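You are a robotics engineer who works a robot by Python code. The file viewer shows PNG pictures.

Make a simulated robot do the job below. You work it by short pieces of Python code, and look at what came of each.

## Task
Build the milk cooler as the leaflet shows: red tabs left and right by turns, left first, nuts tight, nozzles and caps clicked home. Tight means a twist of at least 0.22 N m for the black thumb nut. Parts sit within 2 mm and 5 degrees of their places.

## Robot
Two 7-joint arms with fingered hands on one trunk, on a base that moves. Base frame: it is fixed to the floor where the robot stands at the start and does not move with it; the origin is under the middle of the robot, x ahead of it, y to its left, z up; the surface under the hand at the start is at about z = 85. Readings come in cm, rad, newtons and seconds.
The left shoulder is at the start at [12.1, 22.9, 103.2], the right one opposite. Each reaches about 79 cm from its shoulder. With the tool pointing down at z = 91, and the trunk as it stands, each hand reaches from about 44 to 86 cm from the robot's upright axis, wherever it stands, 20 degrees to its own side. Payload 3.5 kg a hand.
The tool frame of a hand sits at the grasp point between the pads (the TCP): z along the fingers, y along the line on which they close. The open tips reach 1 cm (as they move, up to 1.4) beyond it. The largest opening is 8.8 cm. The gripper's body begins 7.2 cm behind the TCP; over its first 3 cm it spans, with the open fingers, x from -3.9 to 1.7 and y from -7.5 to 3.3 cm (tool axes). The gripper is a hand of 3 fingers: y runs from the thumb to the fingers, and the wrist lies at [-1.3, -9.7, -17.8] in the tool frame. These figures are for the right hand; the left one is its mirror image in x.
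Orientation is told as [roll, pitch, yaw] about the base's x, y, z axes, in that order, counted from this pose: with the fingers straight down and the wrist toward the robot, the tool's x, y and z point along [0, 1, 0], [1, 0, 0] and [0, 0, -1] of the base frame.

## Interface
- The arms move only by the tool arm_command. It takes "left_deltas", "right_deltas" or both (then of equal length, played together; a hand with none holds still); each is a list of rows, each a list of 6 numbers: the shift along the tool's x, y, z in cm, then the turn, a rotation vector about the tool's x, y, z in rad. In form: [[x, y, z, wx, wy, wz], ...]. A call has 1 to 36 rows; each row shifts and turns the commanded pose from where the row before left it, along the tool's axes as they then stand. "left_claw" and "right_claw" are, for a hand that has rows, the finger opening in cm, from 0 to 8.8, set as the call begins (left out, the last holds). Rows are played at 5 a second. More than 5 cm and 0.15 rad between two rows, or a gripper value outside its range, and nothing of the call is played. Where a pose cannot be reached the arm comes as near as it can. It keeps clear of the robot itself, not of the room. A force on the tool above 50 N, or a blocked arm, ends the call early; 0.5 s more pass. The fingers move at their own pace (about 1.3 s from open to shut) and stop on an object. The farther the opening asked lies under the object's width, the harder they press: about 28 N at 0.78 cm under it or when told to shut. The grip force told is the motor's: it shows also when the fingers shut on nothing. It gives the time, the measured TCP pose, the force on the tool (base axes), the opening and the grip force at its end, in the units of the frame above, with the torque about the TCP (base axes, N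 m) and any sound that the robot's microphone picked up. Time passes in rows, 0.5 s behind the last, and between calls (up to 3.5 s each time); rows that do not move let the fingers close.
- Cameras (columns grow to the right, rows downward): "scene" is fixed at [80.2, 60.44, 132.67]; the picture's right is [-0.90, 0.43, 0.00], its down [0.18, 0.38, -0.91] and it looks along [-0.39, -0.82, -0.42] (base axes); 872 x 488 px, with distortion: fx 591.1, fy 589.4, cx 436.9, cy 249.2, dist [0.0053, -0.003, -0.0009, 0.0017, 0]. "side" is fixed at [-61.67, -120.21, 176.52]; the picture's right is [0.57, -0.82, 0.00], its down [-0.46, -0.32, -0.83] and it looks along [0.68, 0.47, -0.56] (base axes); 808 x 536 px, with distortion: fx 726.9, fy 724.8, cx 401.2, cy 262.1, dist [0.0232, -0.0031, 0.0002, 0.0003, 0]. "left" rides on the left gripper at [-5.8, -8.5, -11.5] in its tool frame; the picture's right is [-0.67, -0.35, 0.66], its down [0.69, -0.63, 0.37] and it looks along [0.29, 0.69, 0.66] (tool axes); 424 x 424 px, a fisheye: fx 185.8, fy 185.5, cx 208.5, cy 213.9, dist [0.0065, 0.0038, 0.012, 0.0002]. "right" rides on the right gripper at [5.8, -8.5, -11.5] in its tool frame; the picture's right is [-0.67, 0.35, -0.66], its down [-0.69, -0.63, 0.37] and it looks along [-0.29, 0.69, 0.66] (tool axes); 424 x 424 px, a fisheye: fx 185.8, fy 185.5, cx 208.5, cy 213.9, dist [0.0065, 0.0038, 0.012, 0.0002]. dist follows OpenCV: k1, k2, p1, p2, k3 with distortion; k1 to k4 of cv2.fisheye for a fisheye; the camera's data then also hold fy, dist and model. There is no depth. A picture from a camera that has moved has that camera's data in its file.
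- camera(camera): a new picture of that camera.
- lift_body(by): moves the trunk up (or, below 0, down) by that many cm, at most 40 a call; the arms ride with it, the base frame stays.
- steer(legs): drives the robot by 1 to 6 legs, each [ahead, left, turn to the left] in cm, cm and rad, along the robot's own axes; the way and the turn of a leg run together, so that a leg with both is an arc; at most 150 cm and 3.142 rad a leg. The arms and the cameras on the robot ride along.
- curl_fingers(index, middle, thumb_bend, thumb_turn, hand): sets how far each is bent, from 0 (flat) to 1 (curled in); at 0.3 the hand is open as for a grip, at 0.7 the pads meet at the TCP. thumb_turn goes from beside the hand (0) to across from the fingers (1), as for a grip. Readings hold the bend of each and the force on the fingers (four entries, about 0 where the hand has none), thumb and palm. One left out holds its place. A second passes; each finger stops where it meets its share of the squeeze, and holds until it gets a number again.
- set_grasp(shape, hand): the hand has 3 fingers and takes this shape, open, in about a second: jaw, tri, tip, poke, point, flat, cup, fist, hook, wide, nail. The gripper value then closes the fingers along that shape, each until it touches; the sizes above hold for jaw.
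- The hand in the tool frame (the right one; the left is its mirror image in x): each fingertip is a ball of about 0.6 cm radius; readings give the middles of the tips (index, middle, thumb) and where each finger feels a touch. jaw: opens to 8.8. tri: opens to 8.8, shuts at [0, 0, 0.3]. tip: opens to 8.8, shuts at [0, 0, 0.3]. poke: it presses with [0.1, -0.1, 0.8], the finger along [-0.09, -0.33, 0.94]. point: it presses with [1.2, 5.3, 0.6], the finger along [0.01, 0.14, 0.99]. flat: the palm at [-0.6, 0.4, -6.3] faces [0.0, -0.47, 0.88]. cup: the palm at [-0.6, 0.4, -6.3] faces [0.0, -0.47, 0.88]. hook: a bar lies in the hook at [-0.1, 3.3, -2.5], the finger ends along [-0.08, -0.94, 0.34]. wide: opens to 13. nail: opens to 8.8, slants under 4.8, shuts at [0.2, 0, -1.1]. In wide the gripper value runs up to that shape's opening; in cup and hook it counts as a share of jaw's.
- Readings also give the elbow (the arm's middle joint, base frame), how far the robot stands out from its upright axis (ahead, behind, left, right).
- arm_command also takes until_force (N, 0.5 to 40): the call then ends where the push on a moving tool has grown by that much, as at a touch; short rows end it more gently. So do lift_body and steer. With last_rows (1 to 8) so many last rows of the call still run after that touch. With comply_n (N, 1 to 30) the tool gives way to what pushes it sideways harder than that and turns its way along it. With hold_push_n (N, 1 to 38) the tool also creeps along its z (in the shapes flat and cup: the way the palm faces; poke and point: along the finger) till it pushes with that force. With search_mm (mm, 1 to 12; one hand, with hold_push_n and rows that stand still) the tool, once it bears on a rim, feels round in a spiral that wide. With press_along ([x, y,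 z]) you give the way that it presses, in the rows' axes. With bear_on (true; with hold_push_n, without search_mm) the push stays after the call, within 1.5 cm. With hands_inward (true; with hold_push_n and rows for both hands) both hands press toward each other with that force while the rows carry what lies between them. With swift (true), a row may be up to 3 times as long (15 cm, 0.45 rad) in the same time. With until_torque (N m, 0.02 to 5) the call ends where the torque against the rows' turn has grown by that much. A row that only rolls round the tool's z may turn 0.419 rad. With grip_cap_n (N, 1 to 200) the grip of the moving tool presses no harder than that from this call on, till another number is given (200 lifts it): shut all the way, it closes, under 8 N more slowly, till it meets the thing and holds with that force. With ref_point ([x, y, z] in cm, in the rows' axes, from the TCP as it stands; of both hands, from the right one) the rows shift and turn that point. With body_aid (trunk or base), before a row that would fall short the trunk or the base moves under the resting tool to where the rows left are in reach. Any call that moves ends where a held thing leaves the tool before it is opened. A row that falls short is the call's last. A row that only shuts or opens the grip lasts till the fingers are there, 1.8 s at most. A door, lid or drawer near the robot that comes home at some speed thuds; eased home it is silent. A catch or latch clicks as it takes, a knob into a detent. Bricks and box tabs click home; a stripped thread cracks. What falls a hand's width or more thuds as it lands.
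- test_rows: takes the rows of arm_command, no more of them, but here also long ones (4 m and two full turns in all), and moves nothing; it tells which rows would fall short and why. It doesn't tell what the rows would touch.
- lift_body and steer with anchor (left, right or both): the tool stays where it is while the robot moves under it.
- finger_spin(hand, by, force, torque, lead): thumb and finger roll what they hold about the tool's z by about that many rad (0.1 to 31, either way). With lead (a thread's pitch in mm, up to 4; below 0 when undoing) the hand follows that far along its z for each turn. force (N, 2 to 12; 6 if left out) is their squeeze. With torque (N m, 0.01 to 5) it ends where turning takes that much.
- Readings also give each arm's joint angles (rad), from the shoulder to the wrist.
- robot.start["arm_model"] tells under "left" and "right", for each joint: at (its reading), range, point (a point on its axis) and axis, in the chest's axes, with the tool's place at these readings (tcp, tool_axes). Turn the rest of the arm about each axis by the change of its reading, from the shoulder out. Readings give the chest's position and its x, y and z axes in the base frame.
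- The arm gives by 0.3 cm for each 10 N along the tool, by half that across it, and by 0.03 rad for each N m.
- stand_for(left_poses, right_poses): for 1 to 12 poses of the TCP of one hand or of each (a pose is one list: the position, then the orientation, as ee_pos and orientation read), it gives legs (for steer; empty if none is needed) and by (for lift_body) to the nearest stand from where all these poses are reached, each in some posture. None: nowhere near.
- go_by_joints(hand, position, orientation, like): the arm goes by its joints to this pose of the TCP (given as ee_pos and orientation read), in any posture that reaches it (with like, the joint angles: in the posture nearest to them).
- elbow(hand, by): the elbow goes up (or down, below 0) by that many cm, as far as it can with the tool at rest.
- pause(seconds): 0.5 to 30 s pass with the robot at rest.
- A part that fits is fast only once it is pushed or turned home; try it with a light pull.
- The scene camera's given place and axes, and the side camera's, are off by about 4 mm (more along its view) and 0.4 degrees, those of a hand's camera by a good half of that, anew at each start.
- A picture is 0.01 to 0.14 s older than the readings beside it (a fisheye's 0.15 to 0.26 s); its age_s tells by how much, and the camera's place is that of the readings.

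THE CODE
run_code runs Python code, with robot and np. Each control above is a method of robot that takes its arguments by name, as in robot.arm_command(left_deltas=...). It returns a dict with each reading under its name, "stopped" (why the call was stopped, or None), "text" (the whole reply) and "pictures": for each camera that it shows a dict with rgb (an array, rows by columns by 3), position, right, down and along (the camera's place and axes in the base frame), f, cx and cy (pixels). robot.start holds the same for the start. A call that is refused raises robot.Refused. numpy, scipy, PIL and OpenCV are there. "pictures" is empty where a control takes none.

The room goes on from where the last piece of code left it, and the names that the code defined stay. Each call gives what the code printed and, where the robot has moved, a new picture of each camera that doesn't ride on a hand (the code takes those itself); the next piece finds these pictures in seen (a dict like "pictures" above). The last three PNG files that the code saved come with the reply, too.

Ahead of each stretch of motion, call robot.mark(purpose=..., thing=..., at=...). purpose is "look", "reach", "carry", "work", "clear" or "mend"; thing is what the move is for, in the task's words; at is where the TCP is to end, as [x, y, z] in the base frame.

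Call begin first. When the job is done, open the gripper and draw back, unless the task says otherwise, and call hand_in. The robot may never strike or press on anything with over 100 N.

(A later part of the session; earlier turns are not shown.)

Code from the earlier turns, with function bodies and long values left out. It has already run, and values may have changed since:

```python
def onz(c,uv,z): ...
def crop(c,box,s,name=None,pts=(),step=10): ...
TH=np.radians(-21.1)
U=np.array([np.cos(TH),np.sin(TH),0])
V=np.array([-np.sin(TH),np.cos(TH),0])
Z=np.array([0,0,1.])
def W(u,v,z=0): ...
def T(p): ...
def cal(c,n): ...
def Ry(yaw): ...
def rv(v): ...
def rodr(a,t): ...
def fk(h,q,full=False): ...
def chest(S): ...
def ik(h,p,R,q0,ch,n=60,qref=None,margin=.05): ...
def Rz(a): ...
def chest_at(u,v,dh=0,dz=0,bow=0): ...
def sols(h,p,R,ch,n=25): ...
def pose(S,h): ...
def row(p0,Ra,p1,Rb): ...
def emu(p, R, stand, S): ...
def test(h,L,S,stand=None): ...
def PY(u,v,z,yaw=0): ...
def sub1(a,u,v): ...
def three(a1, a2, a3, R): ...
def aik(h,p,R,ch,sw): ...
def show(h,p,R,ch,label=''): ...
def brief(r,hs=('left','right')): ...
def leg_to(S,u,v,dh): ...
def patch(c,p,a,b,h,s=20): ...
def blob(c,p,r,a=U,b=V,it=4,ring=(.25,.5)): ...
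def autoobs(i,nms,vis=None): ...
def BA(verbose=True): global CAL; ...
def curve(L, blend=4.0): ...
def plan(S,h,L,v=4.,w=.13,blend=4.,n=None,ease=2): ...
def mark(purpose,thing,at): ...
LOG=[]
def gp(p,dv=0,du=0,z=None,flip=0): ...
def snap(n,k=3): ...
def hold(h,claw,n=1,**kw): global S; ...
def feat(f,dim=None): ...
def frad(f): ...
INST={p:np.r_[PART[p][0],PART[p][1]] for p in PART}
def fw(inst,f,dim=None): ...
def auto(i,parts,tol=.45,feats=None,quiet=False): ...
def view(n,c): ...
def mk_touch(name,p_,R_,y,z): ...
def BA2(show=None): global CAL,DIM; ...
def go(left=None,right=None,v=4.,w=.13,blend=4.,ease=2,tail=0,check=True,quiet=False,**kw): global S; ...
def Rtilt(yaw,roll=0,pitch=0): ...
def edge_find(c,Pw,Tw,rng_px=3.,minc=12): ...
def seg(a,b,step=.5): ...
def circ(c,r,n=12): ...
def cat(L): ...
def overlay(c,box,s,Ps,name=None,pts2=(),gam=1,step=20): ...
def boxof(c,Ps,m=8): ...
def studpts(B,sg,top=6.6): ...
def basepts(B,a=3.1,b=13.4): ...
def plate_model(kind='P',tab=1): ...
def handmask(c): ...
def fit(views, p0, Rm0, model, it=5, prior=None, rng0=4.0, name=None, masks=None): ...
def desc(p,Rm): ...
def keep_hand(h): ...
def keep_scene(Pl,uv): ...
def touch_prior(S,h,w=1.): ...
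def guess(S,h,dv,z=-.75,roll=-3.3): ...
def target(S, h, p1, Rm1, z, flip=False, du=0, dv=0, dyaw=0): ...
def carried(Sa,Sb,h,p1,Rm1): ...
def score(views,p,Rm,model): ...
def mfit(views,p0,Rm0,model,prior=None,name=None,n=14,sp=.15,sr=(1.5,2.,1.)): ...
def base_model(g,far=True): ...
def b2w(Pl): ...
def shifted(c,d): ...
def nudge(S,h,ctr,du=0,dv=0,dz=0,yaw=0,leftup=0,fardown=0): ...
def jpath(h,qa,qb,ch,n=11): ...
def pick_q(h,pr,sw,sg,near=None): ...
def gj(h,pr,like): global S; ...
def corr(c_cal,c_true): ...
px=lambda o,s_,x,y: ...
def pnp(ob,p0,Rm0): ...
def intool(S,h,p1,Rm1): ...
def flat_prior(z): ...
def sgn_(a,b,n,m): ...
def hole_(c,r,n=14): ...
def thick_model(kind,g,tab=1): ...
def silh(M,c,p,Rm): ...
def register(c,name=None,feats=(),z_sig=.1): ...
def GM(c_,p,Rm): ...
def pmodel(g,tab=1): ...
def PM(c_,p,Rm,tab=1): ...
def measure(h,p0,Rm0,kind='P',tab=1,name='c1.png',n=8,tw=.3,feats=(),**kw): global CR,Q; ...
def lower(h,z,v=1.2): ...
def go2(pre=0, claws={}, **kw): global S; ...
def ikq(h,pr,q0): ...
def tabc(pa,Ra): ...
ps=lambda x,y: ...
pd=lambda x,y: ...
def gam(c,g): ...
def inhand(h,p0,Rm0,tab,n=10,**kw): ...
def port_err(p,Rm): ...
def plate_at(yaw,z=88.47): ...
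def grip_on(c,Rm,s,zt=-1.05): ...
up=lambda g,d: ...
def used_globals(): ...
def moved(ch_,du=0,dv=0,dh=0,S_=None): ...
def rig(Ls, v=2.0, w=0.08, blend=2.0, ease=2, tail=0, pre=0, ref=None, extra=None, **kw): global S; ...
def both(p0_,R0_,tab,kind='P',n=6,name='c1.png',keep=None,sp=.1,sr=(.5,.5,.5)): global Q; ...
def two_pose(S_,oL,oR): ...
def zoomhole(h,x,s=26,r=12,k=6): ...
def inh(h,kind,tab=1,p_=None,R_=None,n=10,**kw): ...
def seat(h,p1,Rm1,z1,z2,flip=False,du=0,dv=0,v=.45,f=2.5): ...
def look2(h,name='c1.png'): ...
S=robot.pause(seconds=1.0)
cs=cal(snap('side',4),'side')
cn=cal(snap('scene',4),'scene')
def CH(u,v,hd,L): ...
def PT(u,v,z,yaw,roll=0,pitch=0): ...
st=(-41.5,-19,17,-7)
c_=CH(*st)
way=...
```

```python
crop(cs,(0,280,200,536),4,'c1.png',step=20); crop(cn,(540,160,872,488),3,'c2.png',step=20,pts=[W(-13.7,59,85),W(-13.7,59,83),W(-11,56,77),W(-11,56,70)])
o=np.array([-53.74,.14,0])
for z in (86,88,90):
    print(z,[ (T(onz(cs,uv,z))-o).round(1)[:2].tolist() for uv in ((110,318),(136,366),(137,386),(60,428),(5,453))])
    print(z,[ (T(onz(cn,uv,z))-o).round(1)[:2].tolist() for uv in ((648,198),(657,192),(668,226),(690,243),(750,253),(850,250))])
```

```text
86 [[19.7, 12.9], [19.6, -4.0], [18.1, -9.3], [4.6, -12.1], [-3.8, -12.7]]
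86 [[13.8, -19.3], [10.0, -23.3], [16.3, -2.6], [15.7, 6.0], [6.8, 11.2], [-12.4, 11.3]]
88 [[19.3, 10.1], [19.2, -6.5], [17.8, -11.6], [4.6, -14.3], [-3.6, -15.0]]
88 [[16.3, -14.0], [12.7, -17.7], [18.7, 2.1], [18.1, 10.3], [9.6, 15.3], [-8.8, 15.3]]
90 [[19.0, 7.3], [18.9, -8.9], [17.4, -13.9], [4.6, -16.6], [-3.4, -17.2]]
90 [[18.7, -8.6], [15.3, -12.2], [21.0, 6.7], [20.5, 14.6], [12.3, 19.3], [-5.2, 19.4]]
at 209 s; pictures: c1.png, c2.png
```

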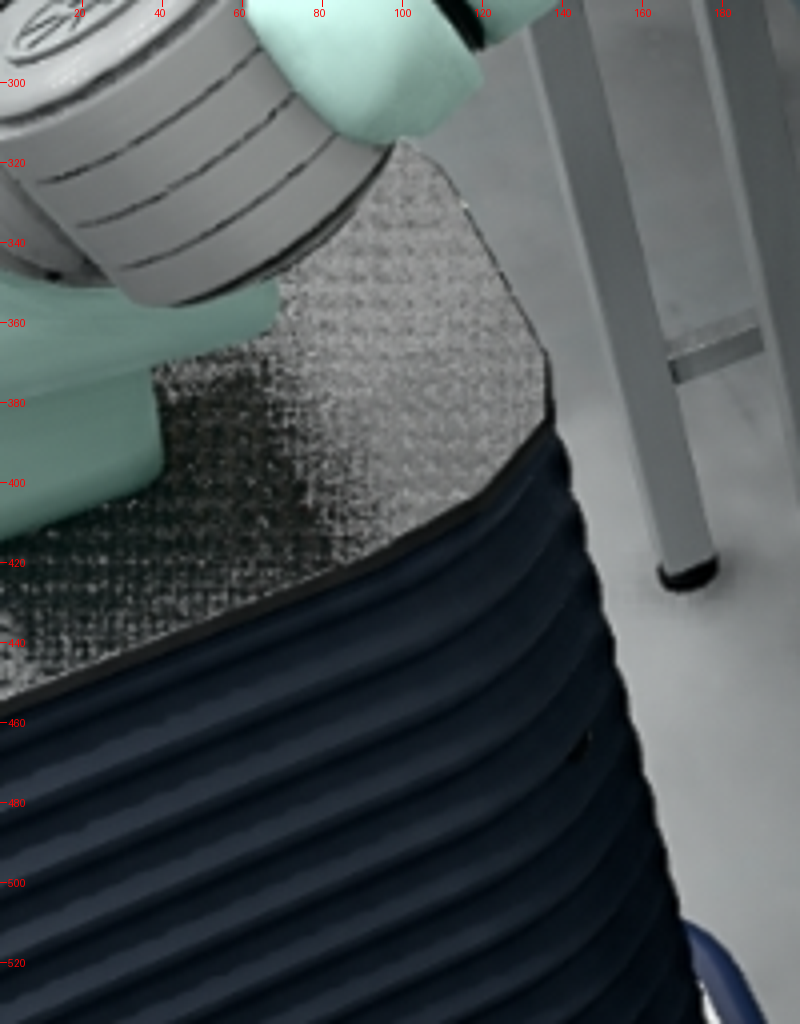

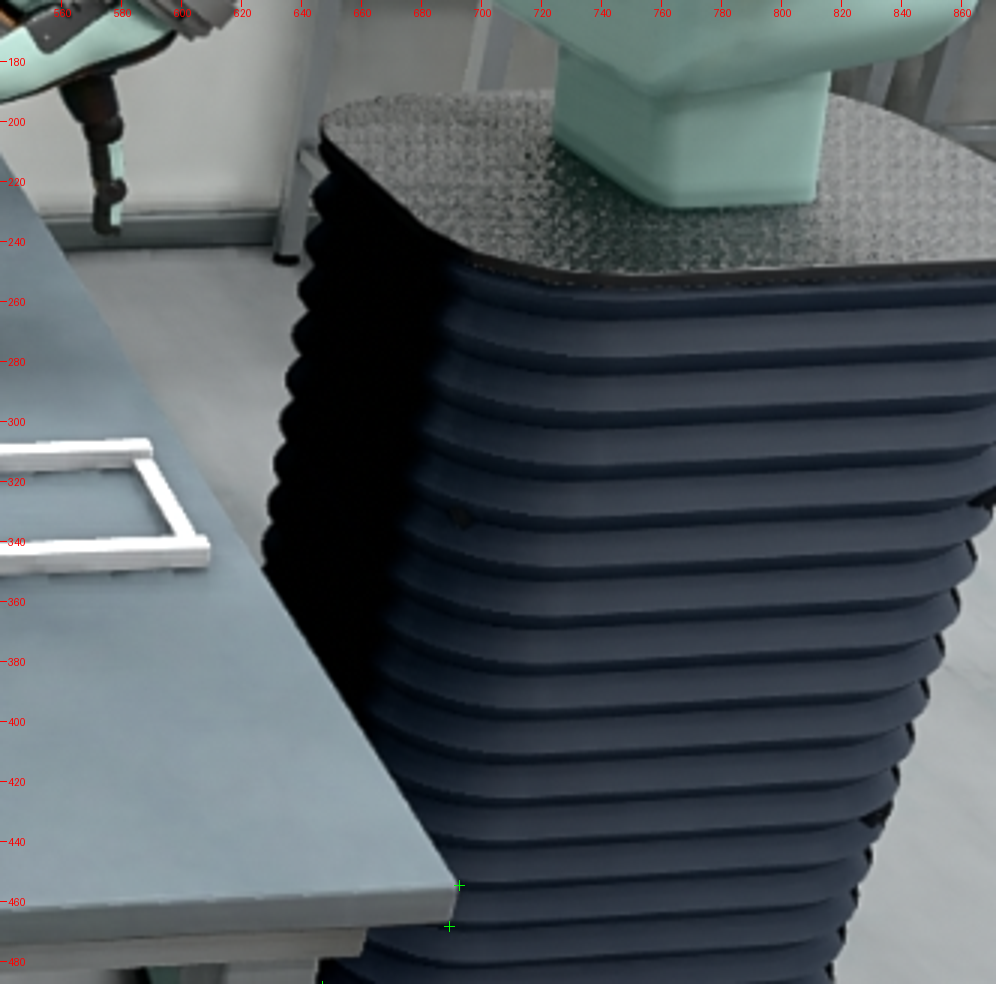

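```python
def CH(u,v,hd,L):
    c,R=chest_at(u,v,np.radians(hd),L,np.radians(-.883*L)); return c+Rz(TH+np.radians(hd))@np.array([-.133*L,0,.05*L]),R
SWd=np.arange(60,171,10)
def bestpath(h,way,c_,sg,zmin=98,show_=False):
    prev=None
    for nm,g in way:
        L=[l for l in aik(h,*g,c_,np.radians(SWd)) if l[1][5]*sg>0 and l[1][1]<1.87 and l[3][2]>zmin]
        mg=lambda l:min(l[2],1.87-l[1][1]+.05,abs(l[1][5])-.1)
        if prev is None: cur=[(mg(l),[l]) for l in L]
        else:
            cur=[]
            for l in L:
                o=[(min(m,mg(l)),pa) for m,pa in prev if np.abs(pa[-1][1]-l[1]).max()<1.0]
                if o: m,pa=max(o,key=lambda a:a[0]); cur.append((m,pa+[l]))
        if not cur: return 0,nm
        prev=cur
    m,pa=max(prev,key=lambda a:a[0])
    if show_:
        for (nm,g),l in zip(way,pa): print('  %-8s'%nm,round(np.degrees(l[0])),l[1].round(2),T(l[3]).round(0))
    return round(m,2),''
wayE=way[:7]; wayY=[way[7],('-67',PT(29.7,-49,88,-67)),('-45',PT(27,-42,88,-45)),('-22',PT(24,-36,88,-22)),way[8]]
for L_ in (0,4,8,12):
    for hd in (0,10,20,30):
        u0=-15.5-(11.3*np.cos(np.radians(hd))+7.2*np.sin(np.radians(hd))+9)
        print(L_,hd,round(u0,1),[(v0,bestpath('right',wayE,CH(u0,v0,hd,L_),-1),bestpath('right',wayY,CH(u0,v0,hd,L_),-1)[0],bestpath('right',wayE,CH(u0,v0,hd,L_),1)[0]) for v0 in (-10,-18,-26,-34)])
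```

```text
0 0 -35.8 [(-10, (0, 'hover'), np.float64(0.56), 0), (-18, (0, 'hover'), np.float64(0.39), 0), (-26, (0, 'hover'), np.float64(0.3), 0), (-34, (0, 'hover'), np.float64(0.21), 0)]
0 10 -36.9 [(-10, (np.float64(0.12), ''), np.float64(0.36), np.float64(0.12)), (-18, (np.float64(0.1), ''), np.float64(0.34), np.float64(0.14)), (-26, (np.float64(0.06), ''), np.float64(0.21), np.float64(0.24)), (-34, (0, 'hover'), np.float64(0.12), 0)]
0 20 -37.6 [(-10, (0, '45'), np.float64(0.28), 0), (-18, (np.float64(0.0), ''), np.float64(0.25), np.float64(0.01)), (-26, (0, 'pull'), np.float64(0.13), np.float64(0.09)), (-34, (0, '45'), np.float64(0.06), np.float64(0.25))]
0 30 -37.9 [(-10, (0, 'pull'), np.float64(0.28), 0), (-18, (0, 'pull'), np.float64(0.14), 0), (-26, (0, '45'), np.float64(0.04), 0), (-34, (0, '-22'), 0, np.float64(0.09))]
4 0 -35.8 [(-10, (0, 'hover'), np.float64(0.64), 0), (-18, (0, 'hover'), np.float64(0.46), 0), (-26, (0, 'hover'), np.float64(0.37), 0), (-34, (0, 'hover'), np.float64(0.28), 0)]
4 10 -36.9 [(-10, (np.float64(0.17), ''), np.float64(0.52), np.float64(0.17)), (-18, (np.float64(0.1), ''), np.float64(0.37), np.float64(0.19)), (-26, (np.float64(0.06), ''), np.float64(0.27), np.float64(0.29)), (-34, (0, 'hover'), np.float64(0.17), 0)]
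4 20 -37.6 [(-10, (np.float64(0.07), ''), np.float64(0.4), np.float64(0.07)), (-18, (0, 'pull'), np.float64(0.33), np.float64(0.06)), (-26, (0, 'pull'), np.float64(0.14), np.float64(0.14)), (-34, (0, 'pull'), np.float64(0.08), np.float64(0.3))]
4 30 -37.9 [(-10, (0, 'rack'), np.float64(0.31), 0), (-18, (0, 'pull'), np.float64(0.19), 0), (-26, (0, 'pull'), np.float64(0.12), 0), (-34, (0, '-22'), np.float64(0.01), np.float64(0.14))]
8 0 -35.8 [(-10, (0, 'hover'), 0, 0), (-18, (0, 'hover'), np.float64(0.46), 0), (-26, (0, 'hover'), np.float64(0.4), 0), (-34, (0, 'hover'), 0, 0)]
8 10 -36.9 [(-10, (0, 'hover'), np.float64(0.61), 0), (-18, (0, 'hover'), np.float64(0.43), 0), (-26, (0, 'hover'), np.float64(0.33), 0), (-34, (0, 'hover'), np.float64(0.23), 0)]
8 20 -37.6 [(-10, (np.float64(0.15), ''), np.float64(0.48), np.float64(0.12)), (-18, (np.float64(0.06), ''), np.float64(0.36), np.float64(0.15)), (-26, (np.float64(0.01), ''), np.float64(0.25), np.float64(0.23)), (-34, (0, 'E'), np.float64(0.13), 0)]
8 30 -37.9 [(-10, (np.float64(0.06), ''), np.float64(0.38), np.float64(0.06)), (-18, (0, 'pull'), np.float64(0.25), np.float64(0.03)), (-26, (0, 'pull'), np.float64(0.14), np.float64(0.08)), (-34, (0, 'pull'), np.float64(0.06), np.float64(0.23))]
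12 0 -35.8 [(-10, (0, 'hover'), 0, 0), (-18, (0, 'hover'), 0, 0), (-26, (0, 'hover'), 0, 0), (-34, (0, 'hover'), 0, 0)]
12 10 -36.9 [(-10, (0, 'hover'), np.float64(0.23), 0), (-18, (0, 'hover'), np.float64(0.55), 0), (-26, (0, 'hover'), np.float64(0.42), 0), (-34, (0, 'hover'), 0, 0)]
12 20 -37.6 [(-10, (0, 'E'), np.float64(0.6), 0), (-18, (np.float64(0.08), ''), np.float64(0.42), np.float64(0.07)), (-26, (0, 'hover'), np.float64(0.3), 0), (-34, (0, 'hover'), np.float64(0.2), 0)]
12 30 -37.9 [(-10, (np.float64(0.16), ''), np.float64(0.48), np.float64(0.02)), (-18, (np.float64(0.02), ''), np.float64(0.35), 0), (-26, (0, 'pull'), np.float64(0.22), np.float64(0.06)), (-34, (0, 'pull'), np.float64(0.11), np.float64(0.21))]
at 209 s; pictures: none, as the robot has not moved
```

```python
mark('clear','blue gasket',W(3,-22,104))
go(right=[PY(-.1,9.5,97),PY(1,-2,101),PY(3,-22,104)],v=4.,blend=3,tail=1)
c=cal(snap('right',3),'right'); CR=register(c)
p_=np.r_[INST['St'][:2],89.45]; R_=Rz(INST['St'][3])
pG,RG=mfit([(CR,1,None)],p_,R_,GM(CR,p_,R_),None,'c1.png',n=8,sp=.1,sr=(.7,1,.3))
```

```text
rows 12
t 213.1 stopped None
right T [  3.   -22.11 104.01] rp [0.003 0.001] yaw -0.04 F [-0.7, 0.1, -0.7] M [0.0, -0.02, 0.01] gap 3.38 gf 0.1 ff [0.1, 0.0, 0.0, 0.0, 0.1, 0.1]
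    q [2.122, 1.26, -1.934, 1.866, 1.644, -1.052, 1.45] elb [-27. -43. 130.] tips [[0.49, 2.31, 0.26], [-0.9, 2.35, 0.36], [0.05, -2.34, 0.2]]
{"right joints allow a turn about the tool's z of": [1.745, -1.92]}
camera shift u,v,z 0.019 -0.137 -0.037 rot mrad [-0.7  2.1 -1.6] 24 0
scores [62, 62, 62, 62, 61, 61, 61, 61]
centre [ 0.109 -0.127 89.376] holes [ 0.256 11.356 89.13 ] [ -0.039 -11.61   89.623] yaw -0.74  left-up -1.23  far-down -1.40
fit 0.05 [64]
at 213 s; pictures: scene, side, c1.png
```

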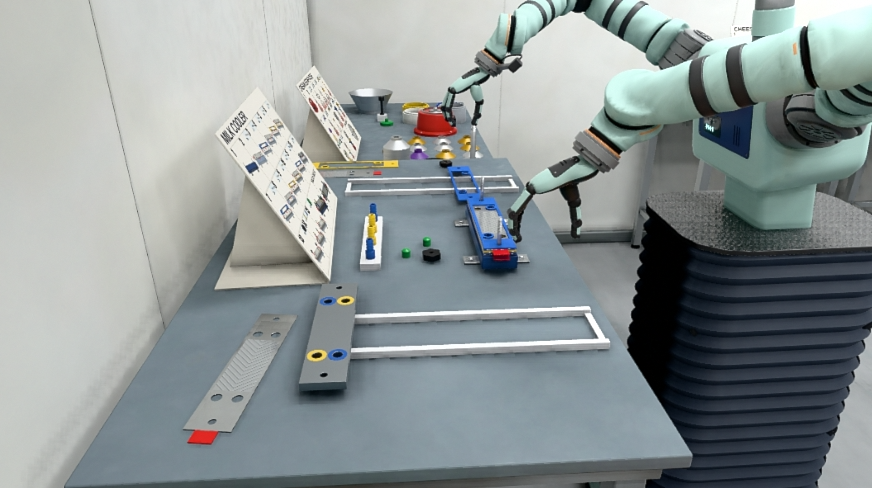

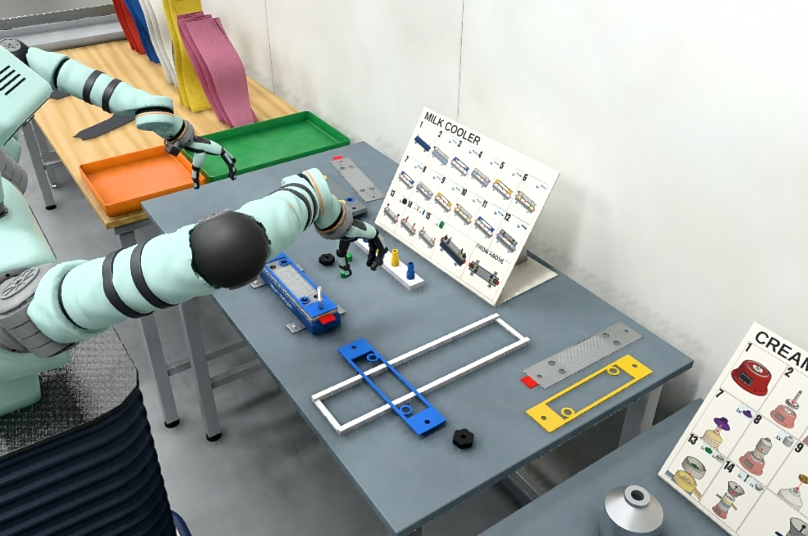

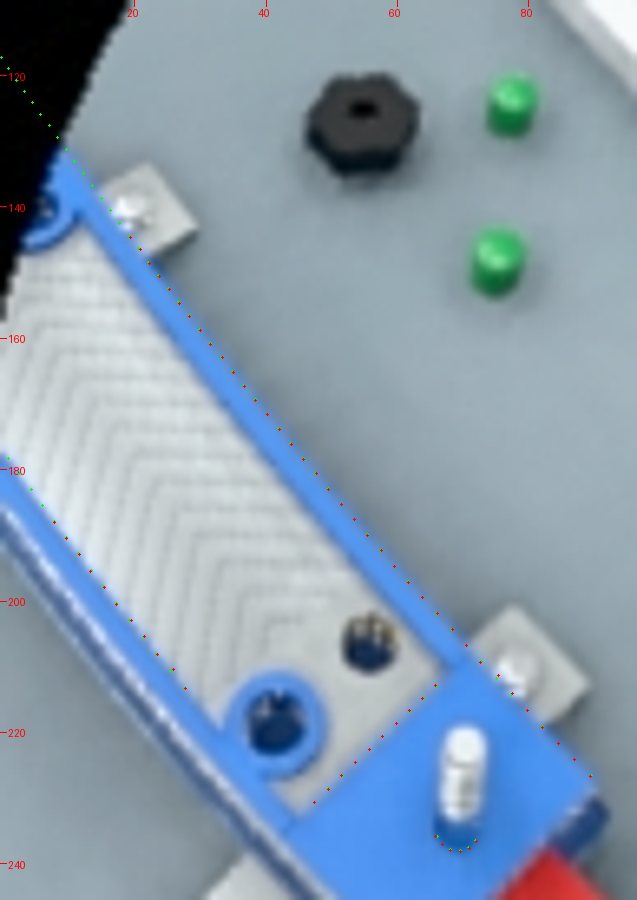

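```python
crop(snap('side',4),(240,240,350,345),8,'c1.png')
mark('reach','fourth plate (tab right)',W(37.3,-46.4,89))
S=robot.lift_body(by=-8.); LOG.append(S); brief(S); print(T(S['chest position']),T(CH(-53.74,.14,0,4)[0]))
lg=leg_to(S,-37.0,-10.5,np.radians(11)); print(lg)
S=robot.steer(legs=[lg]); LOG.append(S); brief(S); b_=S['robot x, y, heading']; print(T([b_[0],b_[1],0]),np.degrees(b_[2]-TH))
```

```text
t 214.7 stopped None
left T [-3.25 31.01 92.14] rp [ 0.003 -0.007] yaw 0.02 F [-0.2, 0.7, 0.5] M [0.0, -0.02, 0.0] gap 7.14 gf 0.0 ff [0.0, 0.0, 0.1, 0.0, 0.0, 0.1]
    q [1.642, 1.775, -1.319, 2.246, -2.243, 1.199, -2.431] elb [-34.  51. 114.] tips [[-0.6, 4.04, 0.29], [0.95, 4.14, 0.42], [0.03, -4.17, 0.31]]
right T [  2.88 -22.05  96.24] rp [ 0.003 -0.003] yaw -0.04 F [0.0, -0.4, 0.1] M [-0.01, 0.0, 0.0] gap 3.38 gf 0.0 ff [0.1, 0.1, 0.0, 0.0, 0.0, 0.0]
    q [1.881, 1.41, -1.381, 2.025, 1.681, -1.433, 1.553] elb [-24. -46. 115.] tips [[0.49, 2.31, 0.26], [-0.9, 2.35, 0.36], [0.05, -2.34, 0.2]]
[-48.355   0.035 105.21 ] [-48.248  -0.185 105.501]
[15.615703157349627, -12.234708301156646, 0.18972174554857268]
t 216.8 stopped None
left T [ 6.8  29.29 92.06] rp [ 0.002 -0.005] yaw 11.07 F [0.1, -0.2, -0.9] M [-0.01, -0.02, 0.0] gap 7.14 gf 0.2 ff [0.1, 0.1, 0.0, 0.0, 0.0, 0.0]
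    q [1.642, 1.77, -1.323, 2.243, -2.244, 1.199, -2.429] elb [-28.  43. 114.] tips [[-0.6, 4.04, 0.29], [0.95, 4.14, 0.42], [0.03, -4.17, 0.31]]
right T [ 22.82 -21.43  96.02] rp [ 0.005 -0.001] yaw 11.13 F [-0.8, -0.3, 0.7] M [-0.02, 0.0, 0.0] gap 3.38 gf 0.0 ff [0.1, 0.0, 0.1, 0.0, 0.0, 0.1]
    q [1.88, 1.407, -1.384, 2.021, 1.679, -1.429, 1.552] elb [  1. -51. 115.] tips [[0.49, 2.31, 0.26], [-0.9, 2.35, 0.36], [0.05, -2.34, 0.2]]
[-37.105 -10.62    0.   ] 11.302421703262922
at 217 s; pictures: scene, side, c1.png
```

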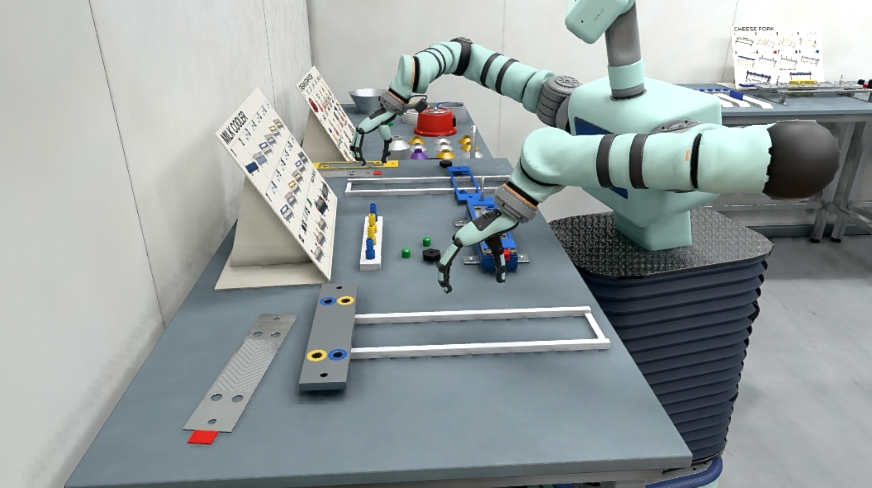

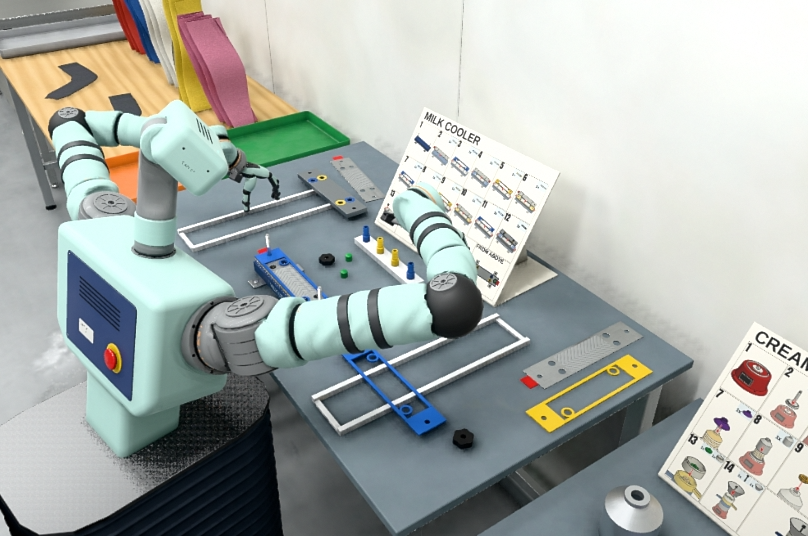

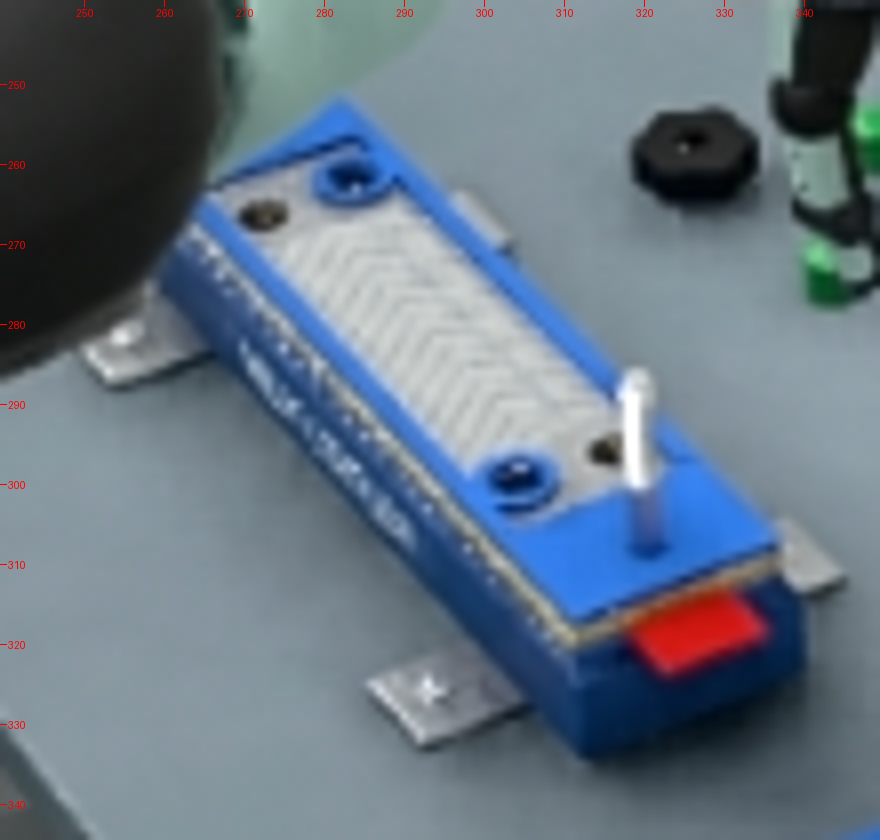

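```python
def swing(ut,vt,phi,h,d=15.6,lean=8,z0=85.3):
    ph=np.radians(phi); hd=np.sqrt(d*d-h*h)
    return W(ut+hd*np.cos(ph),vt+hd*np.sin(ph),z0+h),Rtilt(-90+phi,0,lean)
WE=[swing(21.9,-46.4,0,0),swing(21.5,-46.4,0,1.8),swing(20,-46.4,8,3),swing(17.5,-46.6,24,3),swing(15.3,-47,42,3),swing(15,-47.8,65,3),swing(15,-48.65,90,3,lean=4),swing(15,-48.65,90,1.2,lean=0)]
for g in WE: print(T(g[0]).round(1))
appr=[PT(30,-38,95,-35,0,4),up(WE[0],4.5)]
print(test('right',appr+WE,S)['text'])
WY=[swing(17.45,-54.4,0,0,13.6,0),swing(17.45,-54.4,0,2,13.6,0),swing(18,-53.5,20,3,13.6,0),swing(20,-51,45,3,13.6,0),swing(22.5,-48,70,3,13.6,0),swing(23.5,-46.5,90,3,13.6,0),swing(23.5,-46.5,90,1.2,13.6,0)]
print(test('right',appr+WE+[up(WE[-1],5),PT(25,-46,91,-50),up(WY[0],4)]+WY+[up(WY[-1],4),PT(15,-33.5,90,0),PT(15,-33.5,86,0)],S)['text'])
bestpath('right',[(str(i),g) for i,g in enumerate(appr+WE)],chest(S),-1,show_=True)
```

```text
[ 37.5 -46.4  85.3]
[ 37.  -46.4  87.1]
[ 35.2 -44.3  88.3]
[ 31.5 -40.4  88.3]
[ 26.7 -36.8  88.3]
[ 21.5 -33.9  88.3]
[ 15.  -33.3  88.3]
[ 15.  -33.1  86.5]
every row is in reach
right fingertips at the last pose, as now bent (base frame): [[30.4, -69.2, 86.2], [29.9, -70.5, 86.2], [26.0, -68.0, 86.3]]
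every row is in reach
right fingertips at the last pose, as now bent (base frame): [[30.3, -69.6, 85.7], [29.8, -70.9, 85.7], [25.8, -68.4, 85.8]]
  0        60 [ 1.16  1.11 -0.35  1.6   1.53 -2.28  1.98] [  0. -50.  99.]
  1        60 [ 1.54  0.84 -0.65  0.62  1.17 -2.17  2.45] [  6. -40. 103.]
  2        60 [ 1.46  0.82 -0.62  0.63  1.11 -2.08  2.44] [  5. -40. 100.]
  3        80 [ 1.55  0.93 -1.    0.7   1.45 -2.07  2.54] [  5. -42. 103.]
  4        120 [ 1.93  1.11 -1.88  1.03  1.92 -1.74  2.55] [  3. -44. 111.]
  5        110 [ 1.86  1.29 -1.67  1.45  1.74 -1.76  2.55] [  1. -49. 111.]
  6        80 [ 1.15  1.27 -0.69  1.8   1.55 -2.11  2.44] [ -2. -53. 101.]
  7        80 [ 0.89  1.37 -0.46  2.08  1.49 -1.88  2.08] [ -5. -56. 101.]
  8        80 [ 0.49  1.44 -0.07  2.3   1.52 -1.66  1.61] [-10. -59. 101.]
  9        80 [ 0.56  1.41 -0.2   2.31  1.46 -1.74  1.65] [ -9. -59. 100.]
at 217 s; pictures: scene, side
```

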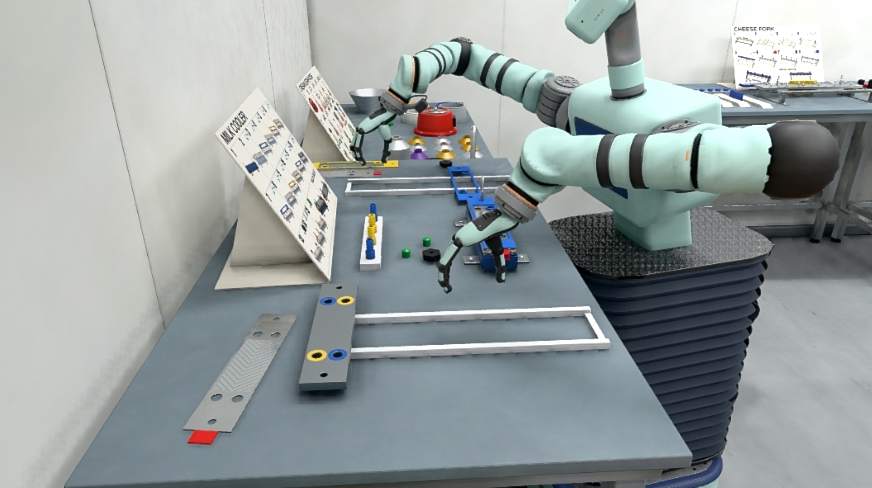

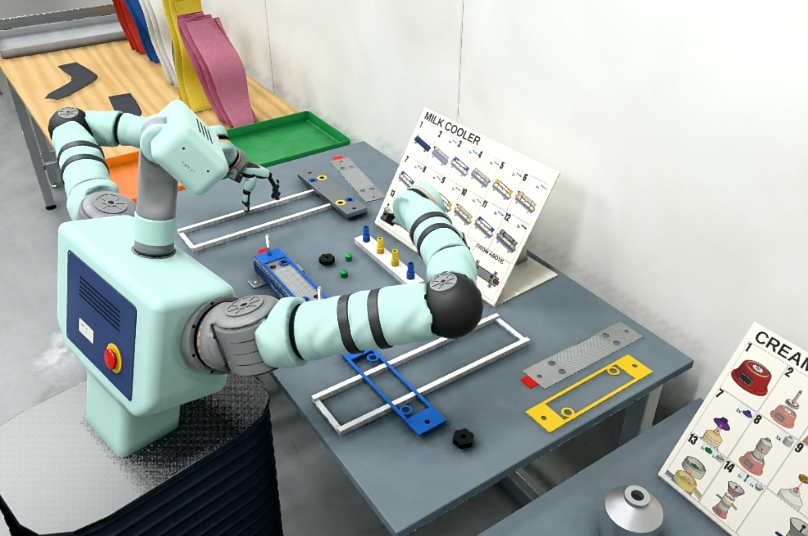

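```python
mark('reach','fourth plate (tab right)',WE[0][0])
S=robot.set_grasp(shape='nail',hand='right'); LOG.append(S)
go(right=[PT(30,-38,95,-35,0,4),up(WE[0],5),up(WE[0],2.2)],v=4.,blend=3,tail=2,right_claw=5.45)
c=cal(snap('right',4),'right'); p_,R_=W(37.04,-46.39,85.17),Rz(TH+np.radians(-90.1))
pE,RE=mfit([(c,1,keep_hand('right'))],p_,R_,PM(c,p_,R_,-1),flat_prior(85.17),'c1.png',n=10,sp=.2,sr=(.1,.1,.7)); intool(S,'right',pE,RE)
```

```text
rows 17
t 221.7 stopped None
right T [ 37.47 -46.5   87.59] rp [0.141 0.001] yaw -89.71 F [1.1, -0.1, 0.2] M [-0.01, -0.01, -0.02] gap 5.43 gf 0.0 ff [0.0, 0.0, 0.0, 0.0, 0.0, 0.0]
    q [1.735, 1.098, -1.609, 0.92, 1.815, -1.859, 2.625] elb [  6. -44. 109.] tips [[-0.02, 3.25, -0.75], [-0.79, -0.29, -3.96], [0.03, -3.43, -0.84]]
{'left_mean force': [0.16, -0.16, 0.06], 'right_mean force': [0.43, 0.25, -0.07], "right joints allow a turn about the tool's z of": [0.349, -1.571]}
scores [116, 115, 115, 115, 115, 115, 115, 115, 115, 52]
centre [ 37.039 -46.342  85.234] holes [ 48.525 -46.411  85.218] [ 25.552 -46.273  85.25 ] yaw -90.34  left-up -0.08  far-down 0.97
fit 0.21 [158]
in tool: centre [-0.759 -0.156  2.272] long axis [0.99  0.011 0.142] across [-0.013  1.     0.014]
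at 222 s; pictures: scene, side, c1.png
```

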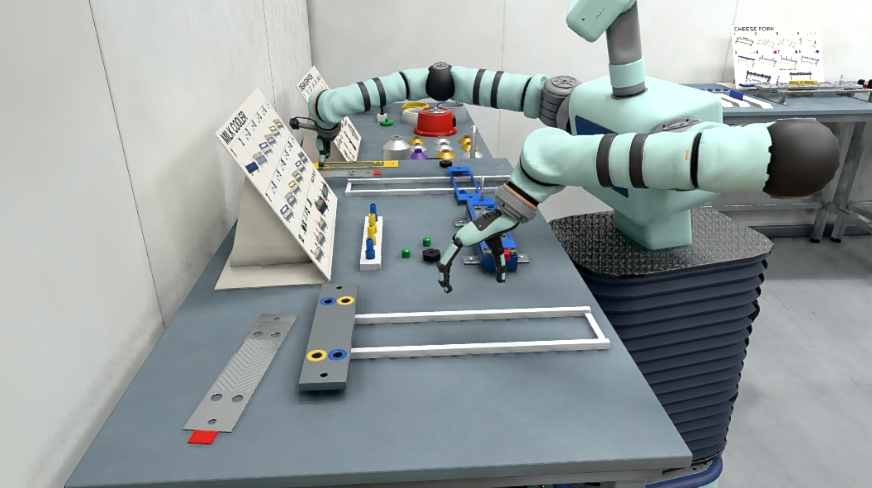

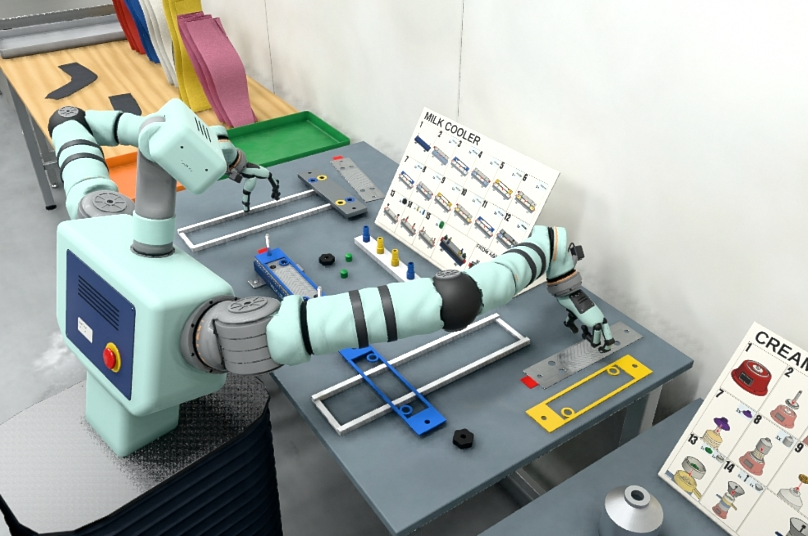

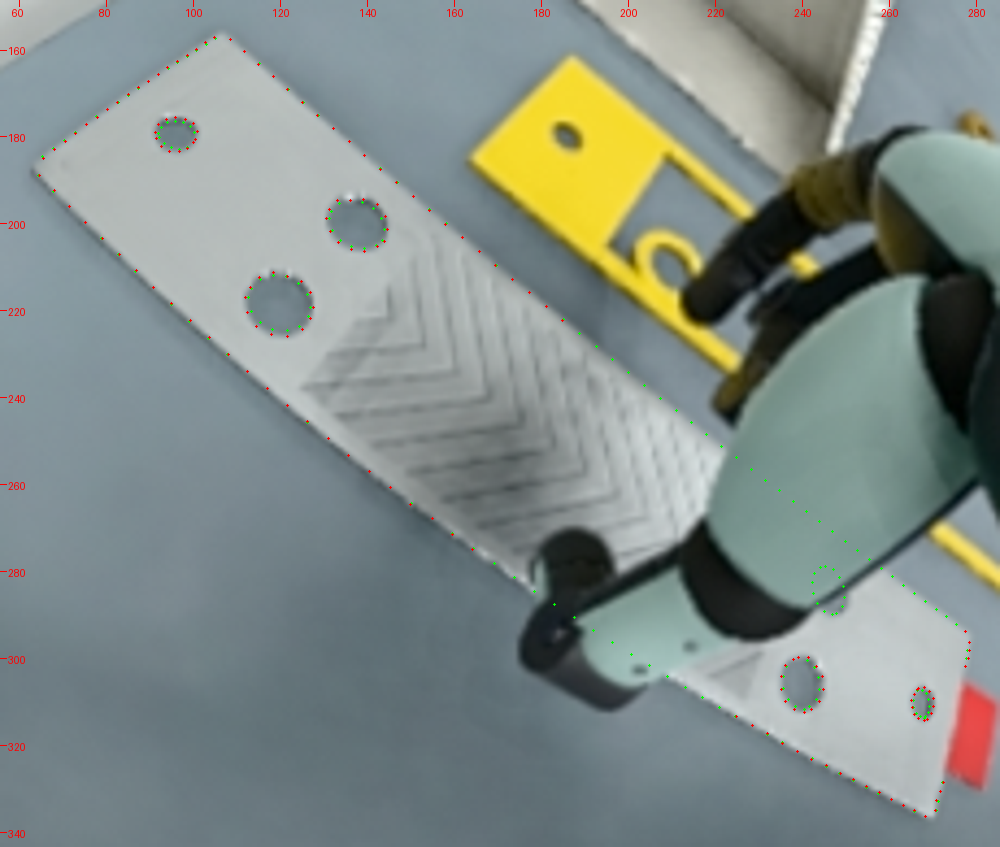

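```python
p,R=pose(S,'right'); Rg=Rtilt(-90.2,0,8)
tgt=p+.11*V+.03*U
go(right=[(tgt-1.6*Z,Rg),(tgt-3.1*Z,Rg)],v=.4,blend=.1,ease=0,until_force=3)
c=cal(snap('right',3),'right')
pE2,RE2=mfit([(c,1,keep_hand('right'))],pE,RE,PM(c,pE,RE,-1),flat_prior(85.17),'c1.png',n=6,sp=.15,sr=(.1,.1,.5)); intool(S,'right',pE2,RE2)
```

```text
rows 8
t 223.9 stopped stopped in row 8 (right hand): the force on the tool changed by as much as was asked; the commanded pose now lies on the row's line, as far along as the tool got
right T [ 37.61 -46.38  85.07] rp [0.138 0.001] yaw -90.28 F [0.0, -0.5, 0.9] M [-0.01, 0.01, 0.01] gap 5.42 gf 0.0 ff [0.6, 0.0, 0.0, 0.0, 0.0, 0.0]
    q [1.691, 1.072, -1.607, 0.901, 1.791, -1.819, 2.634] elb [  6. -44. 108.] tips [[-0.02, 3.25, -0.75], [-0.79, -0.29, -3.96], [0.08, -3.38, -0.84]]
{'right_touch': [[-0.14, 3.08, -0.2], None, None], "right joints allow a turn about the tool's z of": [0.175, -1.571], 'stopped in row 8 (right hand)': "the force on the tool changed by as much as was asked; the commanded pose now lies on the row's line, as far along as the tool got"}
scores [107, 107, 107, 107, 107, 107]
centre [ 36.998 -46.547  85.206] holes [ 48.484 -46.637  85.161] [ 25.512 -46.457  85.25 ] yaw -90.45  left-up -0.22  far-down 0.75
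fit 0.23 [156]
in tool: centre [-0.585  0.169 -0.219] long axis [0.99  0.003 0.141] across [-0.005  1.     0.011]
at 224 s; pictures: scene, side, c1.png
```

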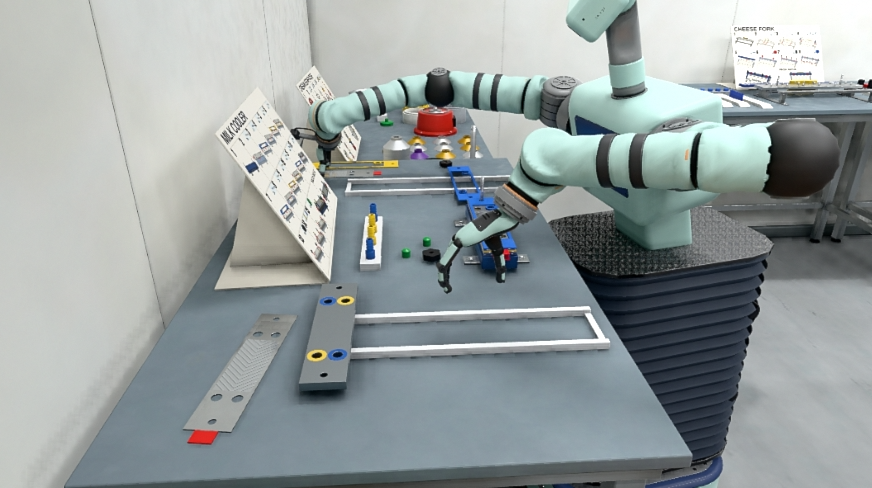

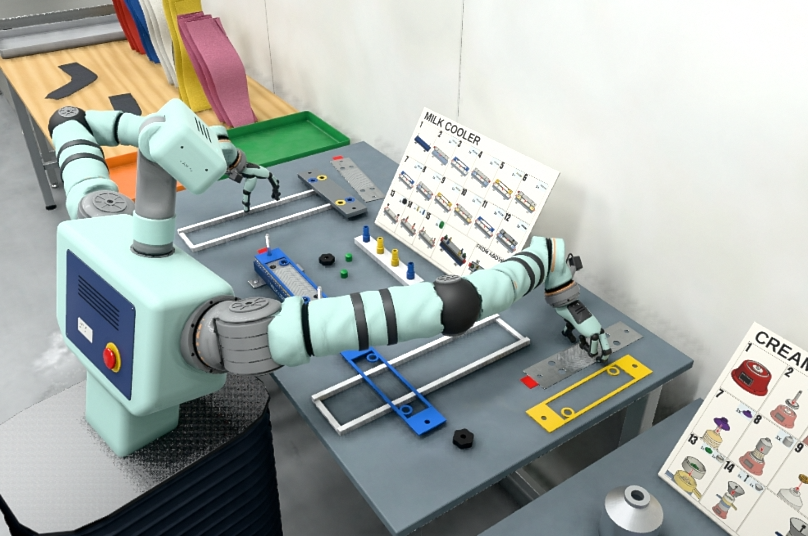

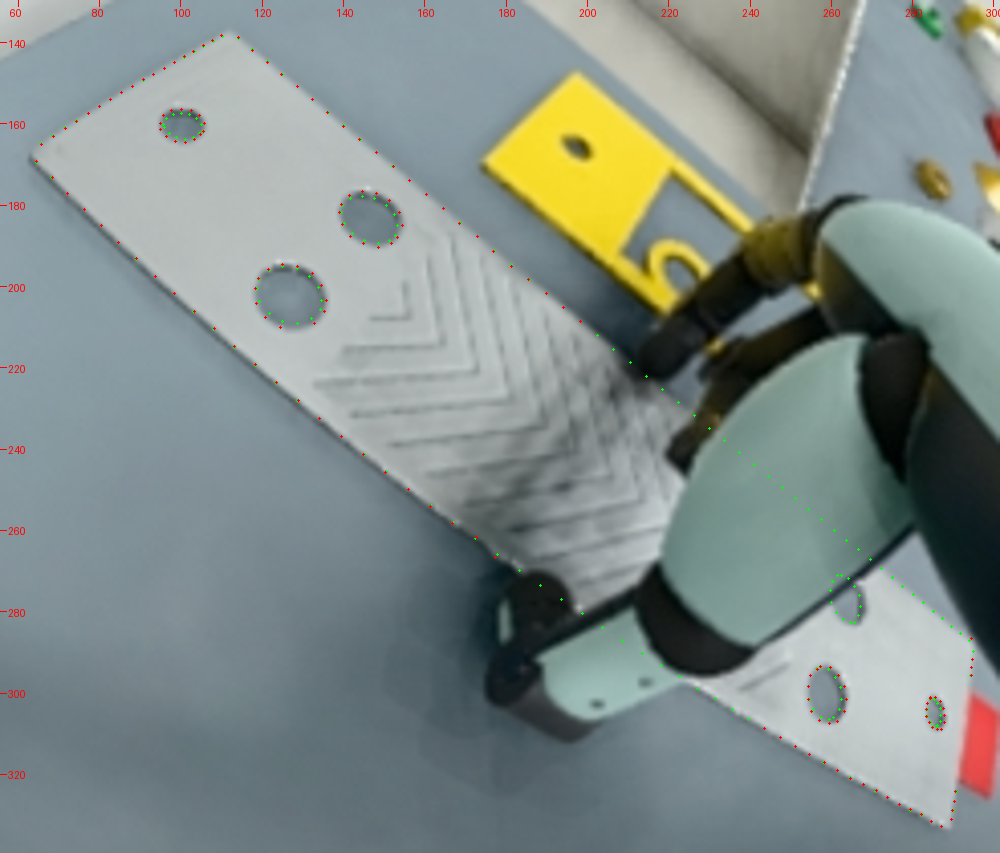

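```python
S=robot.arm_command(right_deltas=[[0,.16,-.05,0,0,0]]+[[0.]*6]*3,hold_push_n=4); LOG.append(S); brief(S,['right'])
c=cal(snap('right',3),'right')
pE2,RE2=mfit([(c,1,keep_hand('right'))],pE,RE,PM(c,pE,RE,-1),flat_prior(85.17),None,n=4,sp=.15,sr=(.1,.1,.5)); intool(S,'right',pE2,RE2)
crop(c,(165,190,265,315),8,'c1.png')
```

```text
t 224.9 stopped None
right T [ 37.56 -46.37  84.98] rp [0.14  0.003] yaw -90.28 F [0.5, 0.7, 4.7] M [0.17, -0.04, -0.04] gap 5.42 gf 0.1 ff [0.3, 0.1, 0.1, 0.0, 4.1, 0.0]
    q [1.688, 1.07, -1.606, 0.894, 1.789, -1.812, 2.627] elb [  6. -43. 108.] tips [[-0.02, 3.25, -0.75], [-0.79, -0.29, -3.96], [0.08, -3.38, -0.84]]
{'left_mean force': [0.2, -0.28, 0.53], 'right_mean force': [0.56, 0.55, 2.63], 'right_touch': [None, None, [-0.16, -3.24, 0.02]], "right joints allow a turn about the tool's z of": [0.175, -1.571]}
scores [107, 107, 107, 107]
centre [ 37.027 -46.412  85.247] holes [ 48.514 -46.491  85.227] [ 25.541 -46.332  85.267] yaw -90.40  left-up -0.10  far-down 0.84
fit 0.22 [157]
in tool: centre [-0.49   0.046 -0.339] long axis [0.99  0.002 0.141] across [-0.004  1.     0.011]
at 225 s; pictures: scene, side, c1.png
```

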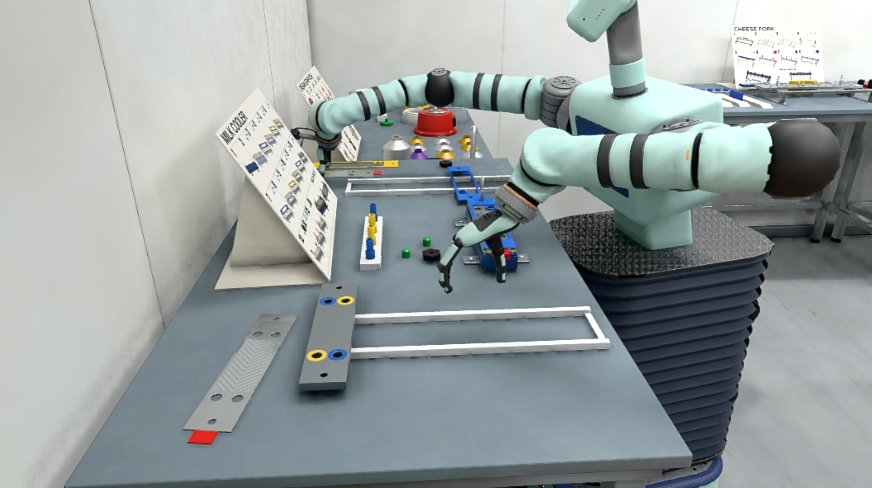

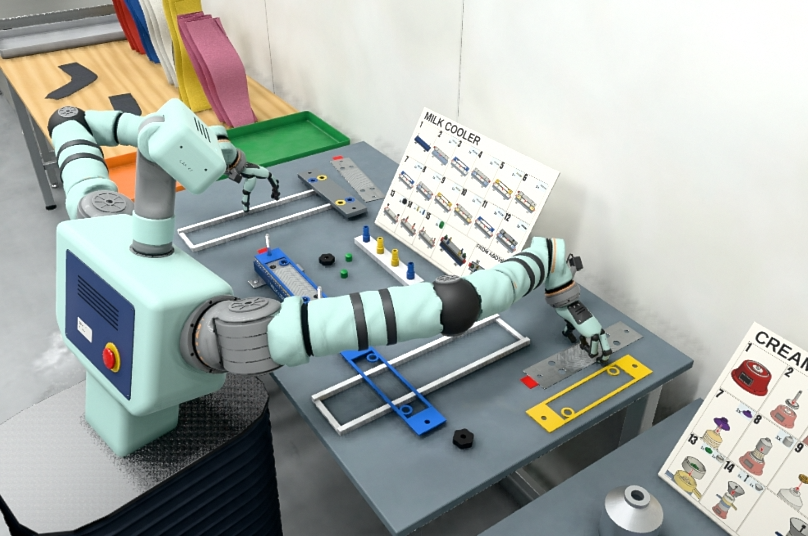

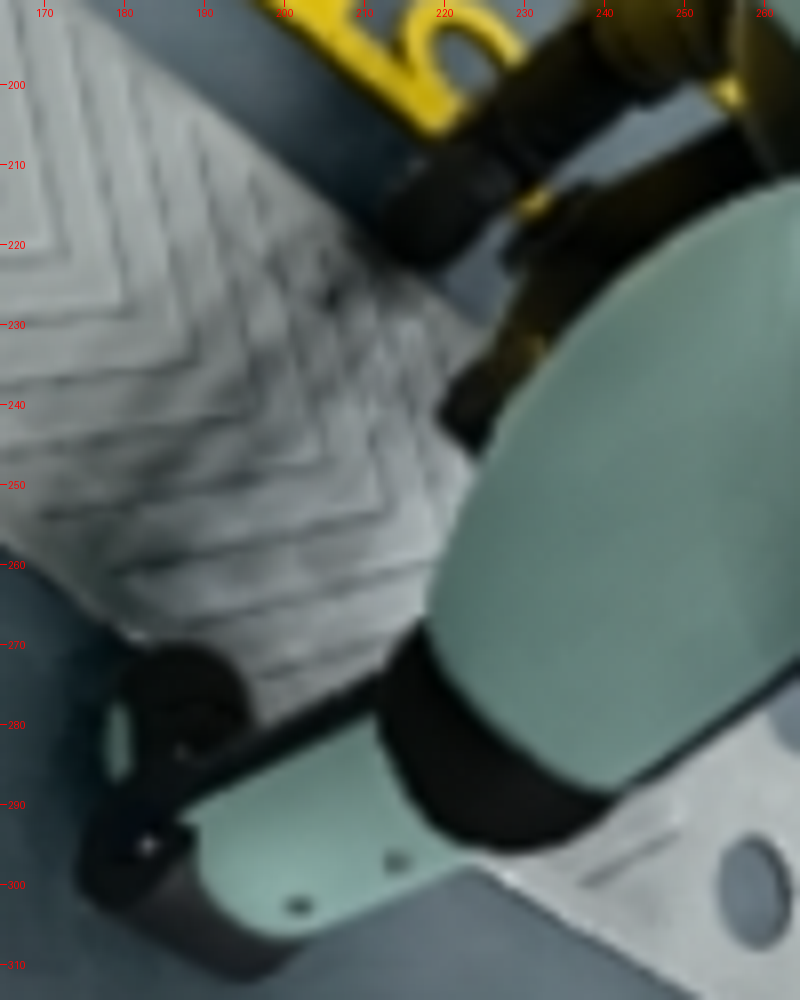

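```python
S=robot.arm_command(right_deltas=[[0,.03,.08,.025,0,0]]+[[0.]*6]*2,hold_push_n=5); LOG.append(S); brief(S,['right'])
S=robot.arm_command(right_deltas=[[0.]*6]*5,right_claw=3.0,grip_cap_n=10,hold_push_n=4); LOG.append(S); brief(S,['right'])
c=cal(snap('right',3),'right')
pE2,RE2=mfit([(c,1,keep_hand('right'))],pE,RE,PM(c,pE,RE,-1),None,None,n=4,sp=.15,sr=(.1,.1,.5)); intool(S,'right',pE2,RE2)
crop(c,(165,190,265,315),8,'c1.png')
```

```text
t 225.9 stopped None
right T [ 37.6  -46.51  84.99] rp [0.14  0.019] yaw -90.34 F [1.4, 0.1, 5.7] M [-0.14, 0.06, -0.01] gap 5.41 gf 0.1 ff [4.7, 0.1, 0.0, 0.0, 0.9, 0.0]
    q [1.684, 1.073, -1.597, 0.887, 1.794, -1.803, 2.615] elb [  6. -44. 108.] tips [[-0.02, 3.25, -0.75], [-0.79, -0.29, -3.96], [-0.02, -3.4, -0.82]]
{'left_mean force': [-0.05, -0.06, 0.04], 'right_mean force': [0.39, 0.3, 5.42], 'right_touch': [[-0.12, 3.13, -0.08], None, [-0.42, -3.22, -0.01]], "right joints allow a turn about the tool's z of": [0.175, -1.571]}
t 227.2 stopped None
right T [ 37.54 -46.5   84.73] rp [0.14  0.021] yaw -90.23 F [0.8, -1.7, 3.7] M [-0.02, 0.0, 0.02] gap 5.01 gf 9.8 ff [11.4, 0.0, 0.0, 0.0, 8.2, 0.1]
    q [1.682, 1.077, -1.597, 0.894, 1.792, -1.799, 2.616] elb [  7. -44. 108.] tips [[0.0, 3.08, -0.87], [-0.8, -0.25, -4.56], [0.06, -3.22, -0.93]]
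{'left_mean force': [0.18, 0.01, 0.02], 'right_mean force': [-0.01, -0.87, 3.15], 'right_touch': [[-0.31, 2.9, -0.42], None, [-0.27, -2.87, -0.22]], "right joints allow a turn about the tool's z of": [0.175, -1.571]}
scores [110, 110, 110, 110]
centre [ 37.011 -46.534  85.225] holes [ 48.497 -46.638  85.155] [ 25.524 -46.431  85.295] yaw -90.52  left-up -0.35  far-down 0.85
fit 0.21 [156]
in tool: centre [-0.453  0.021 -0.564] long axis [0.989 0.005 0.145] across [-0.004  1.    -0.007]
at 227 s; pictures: scene, side, c1.png
```

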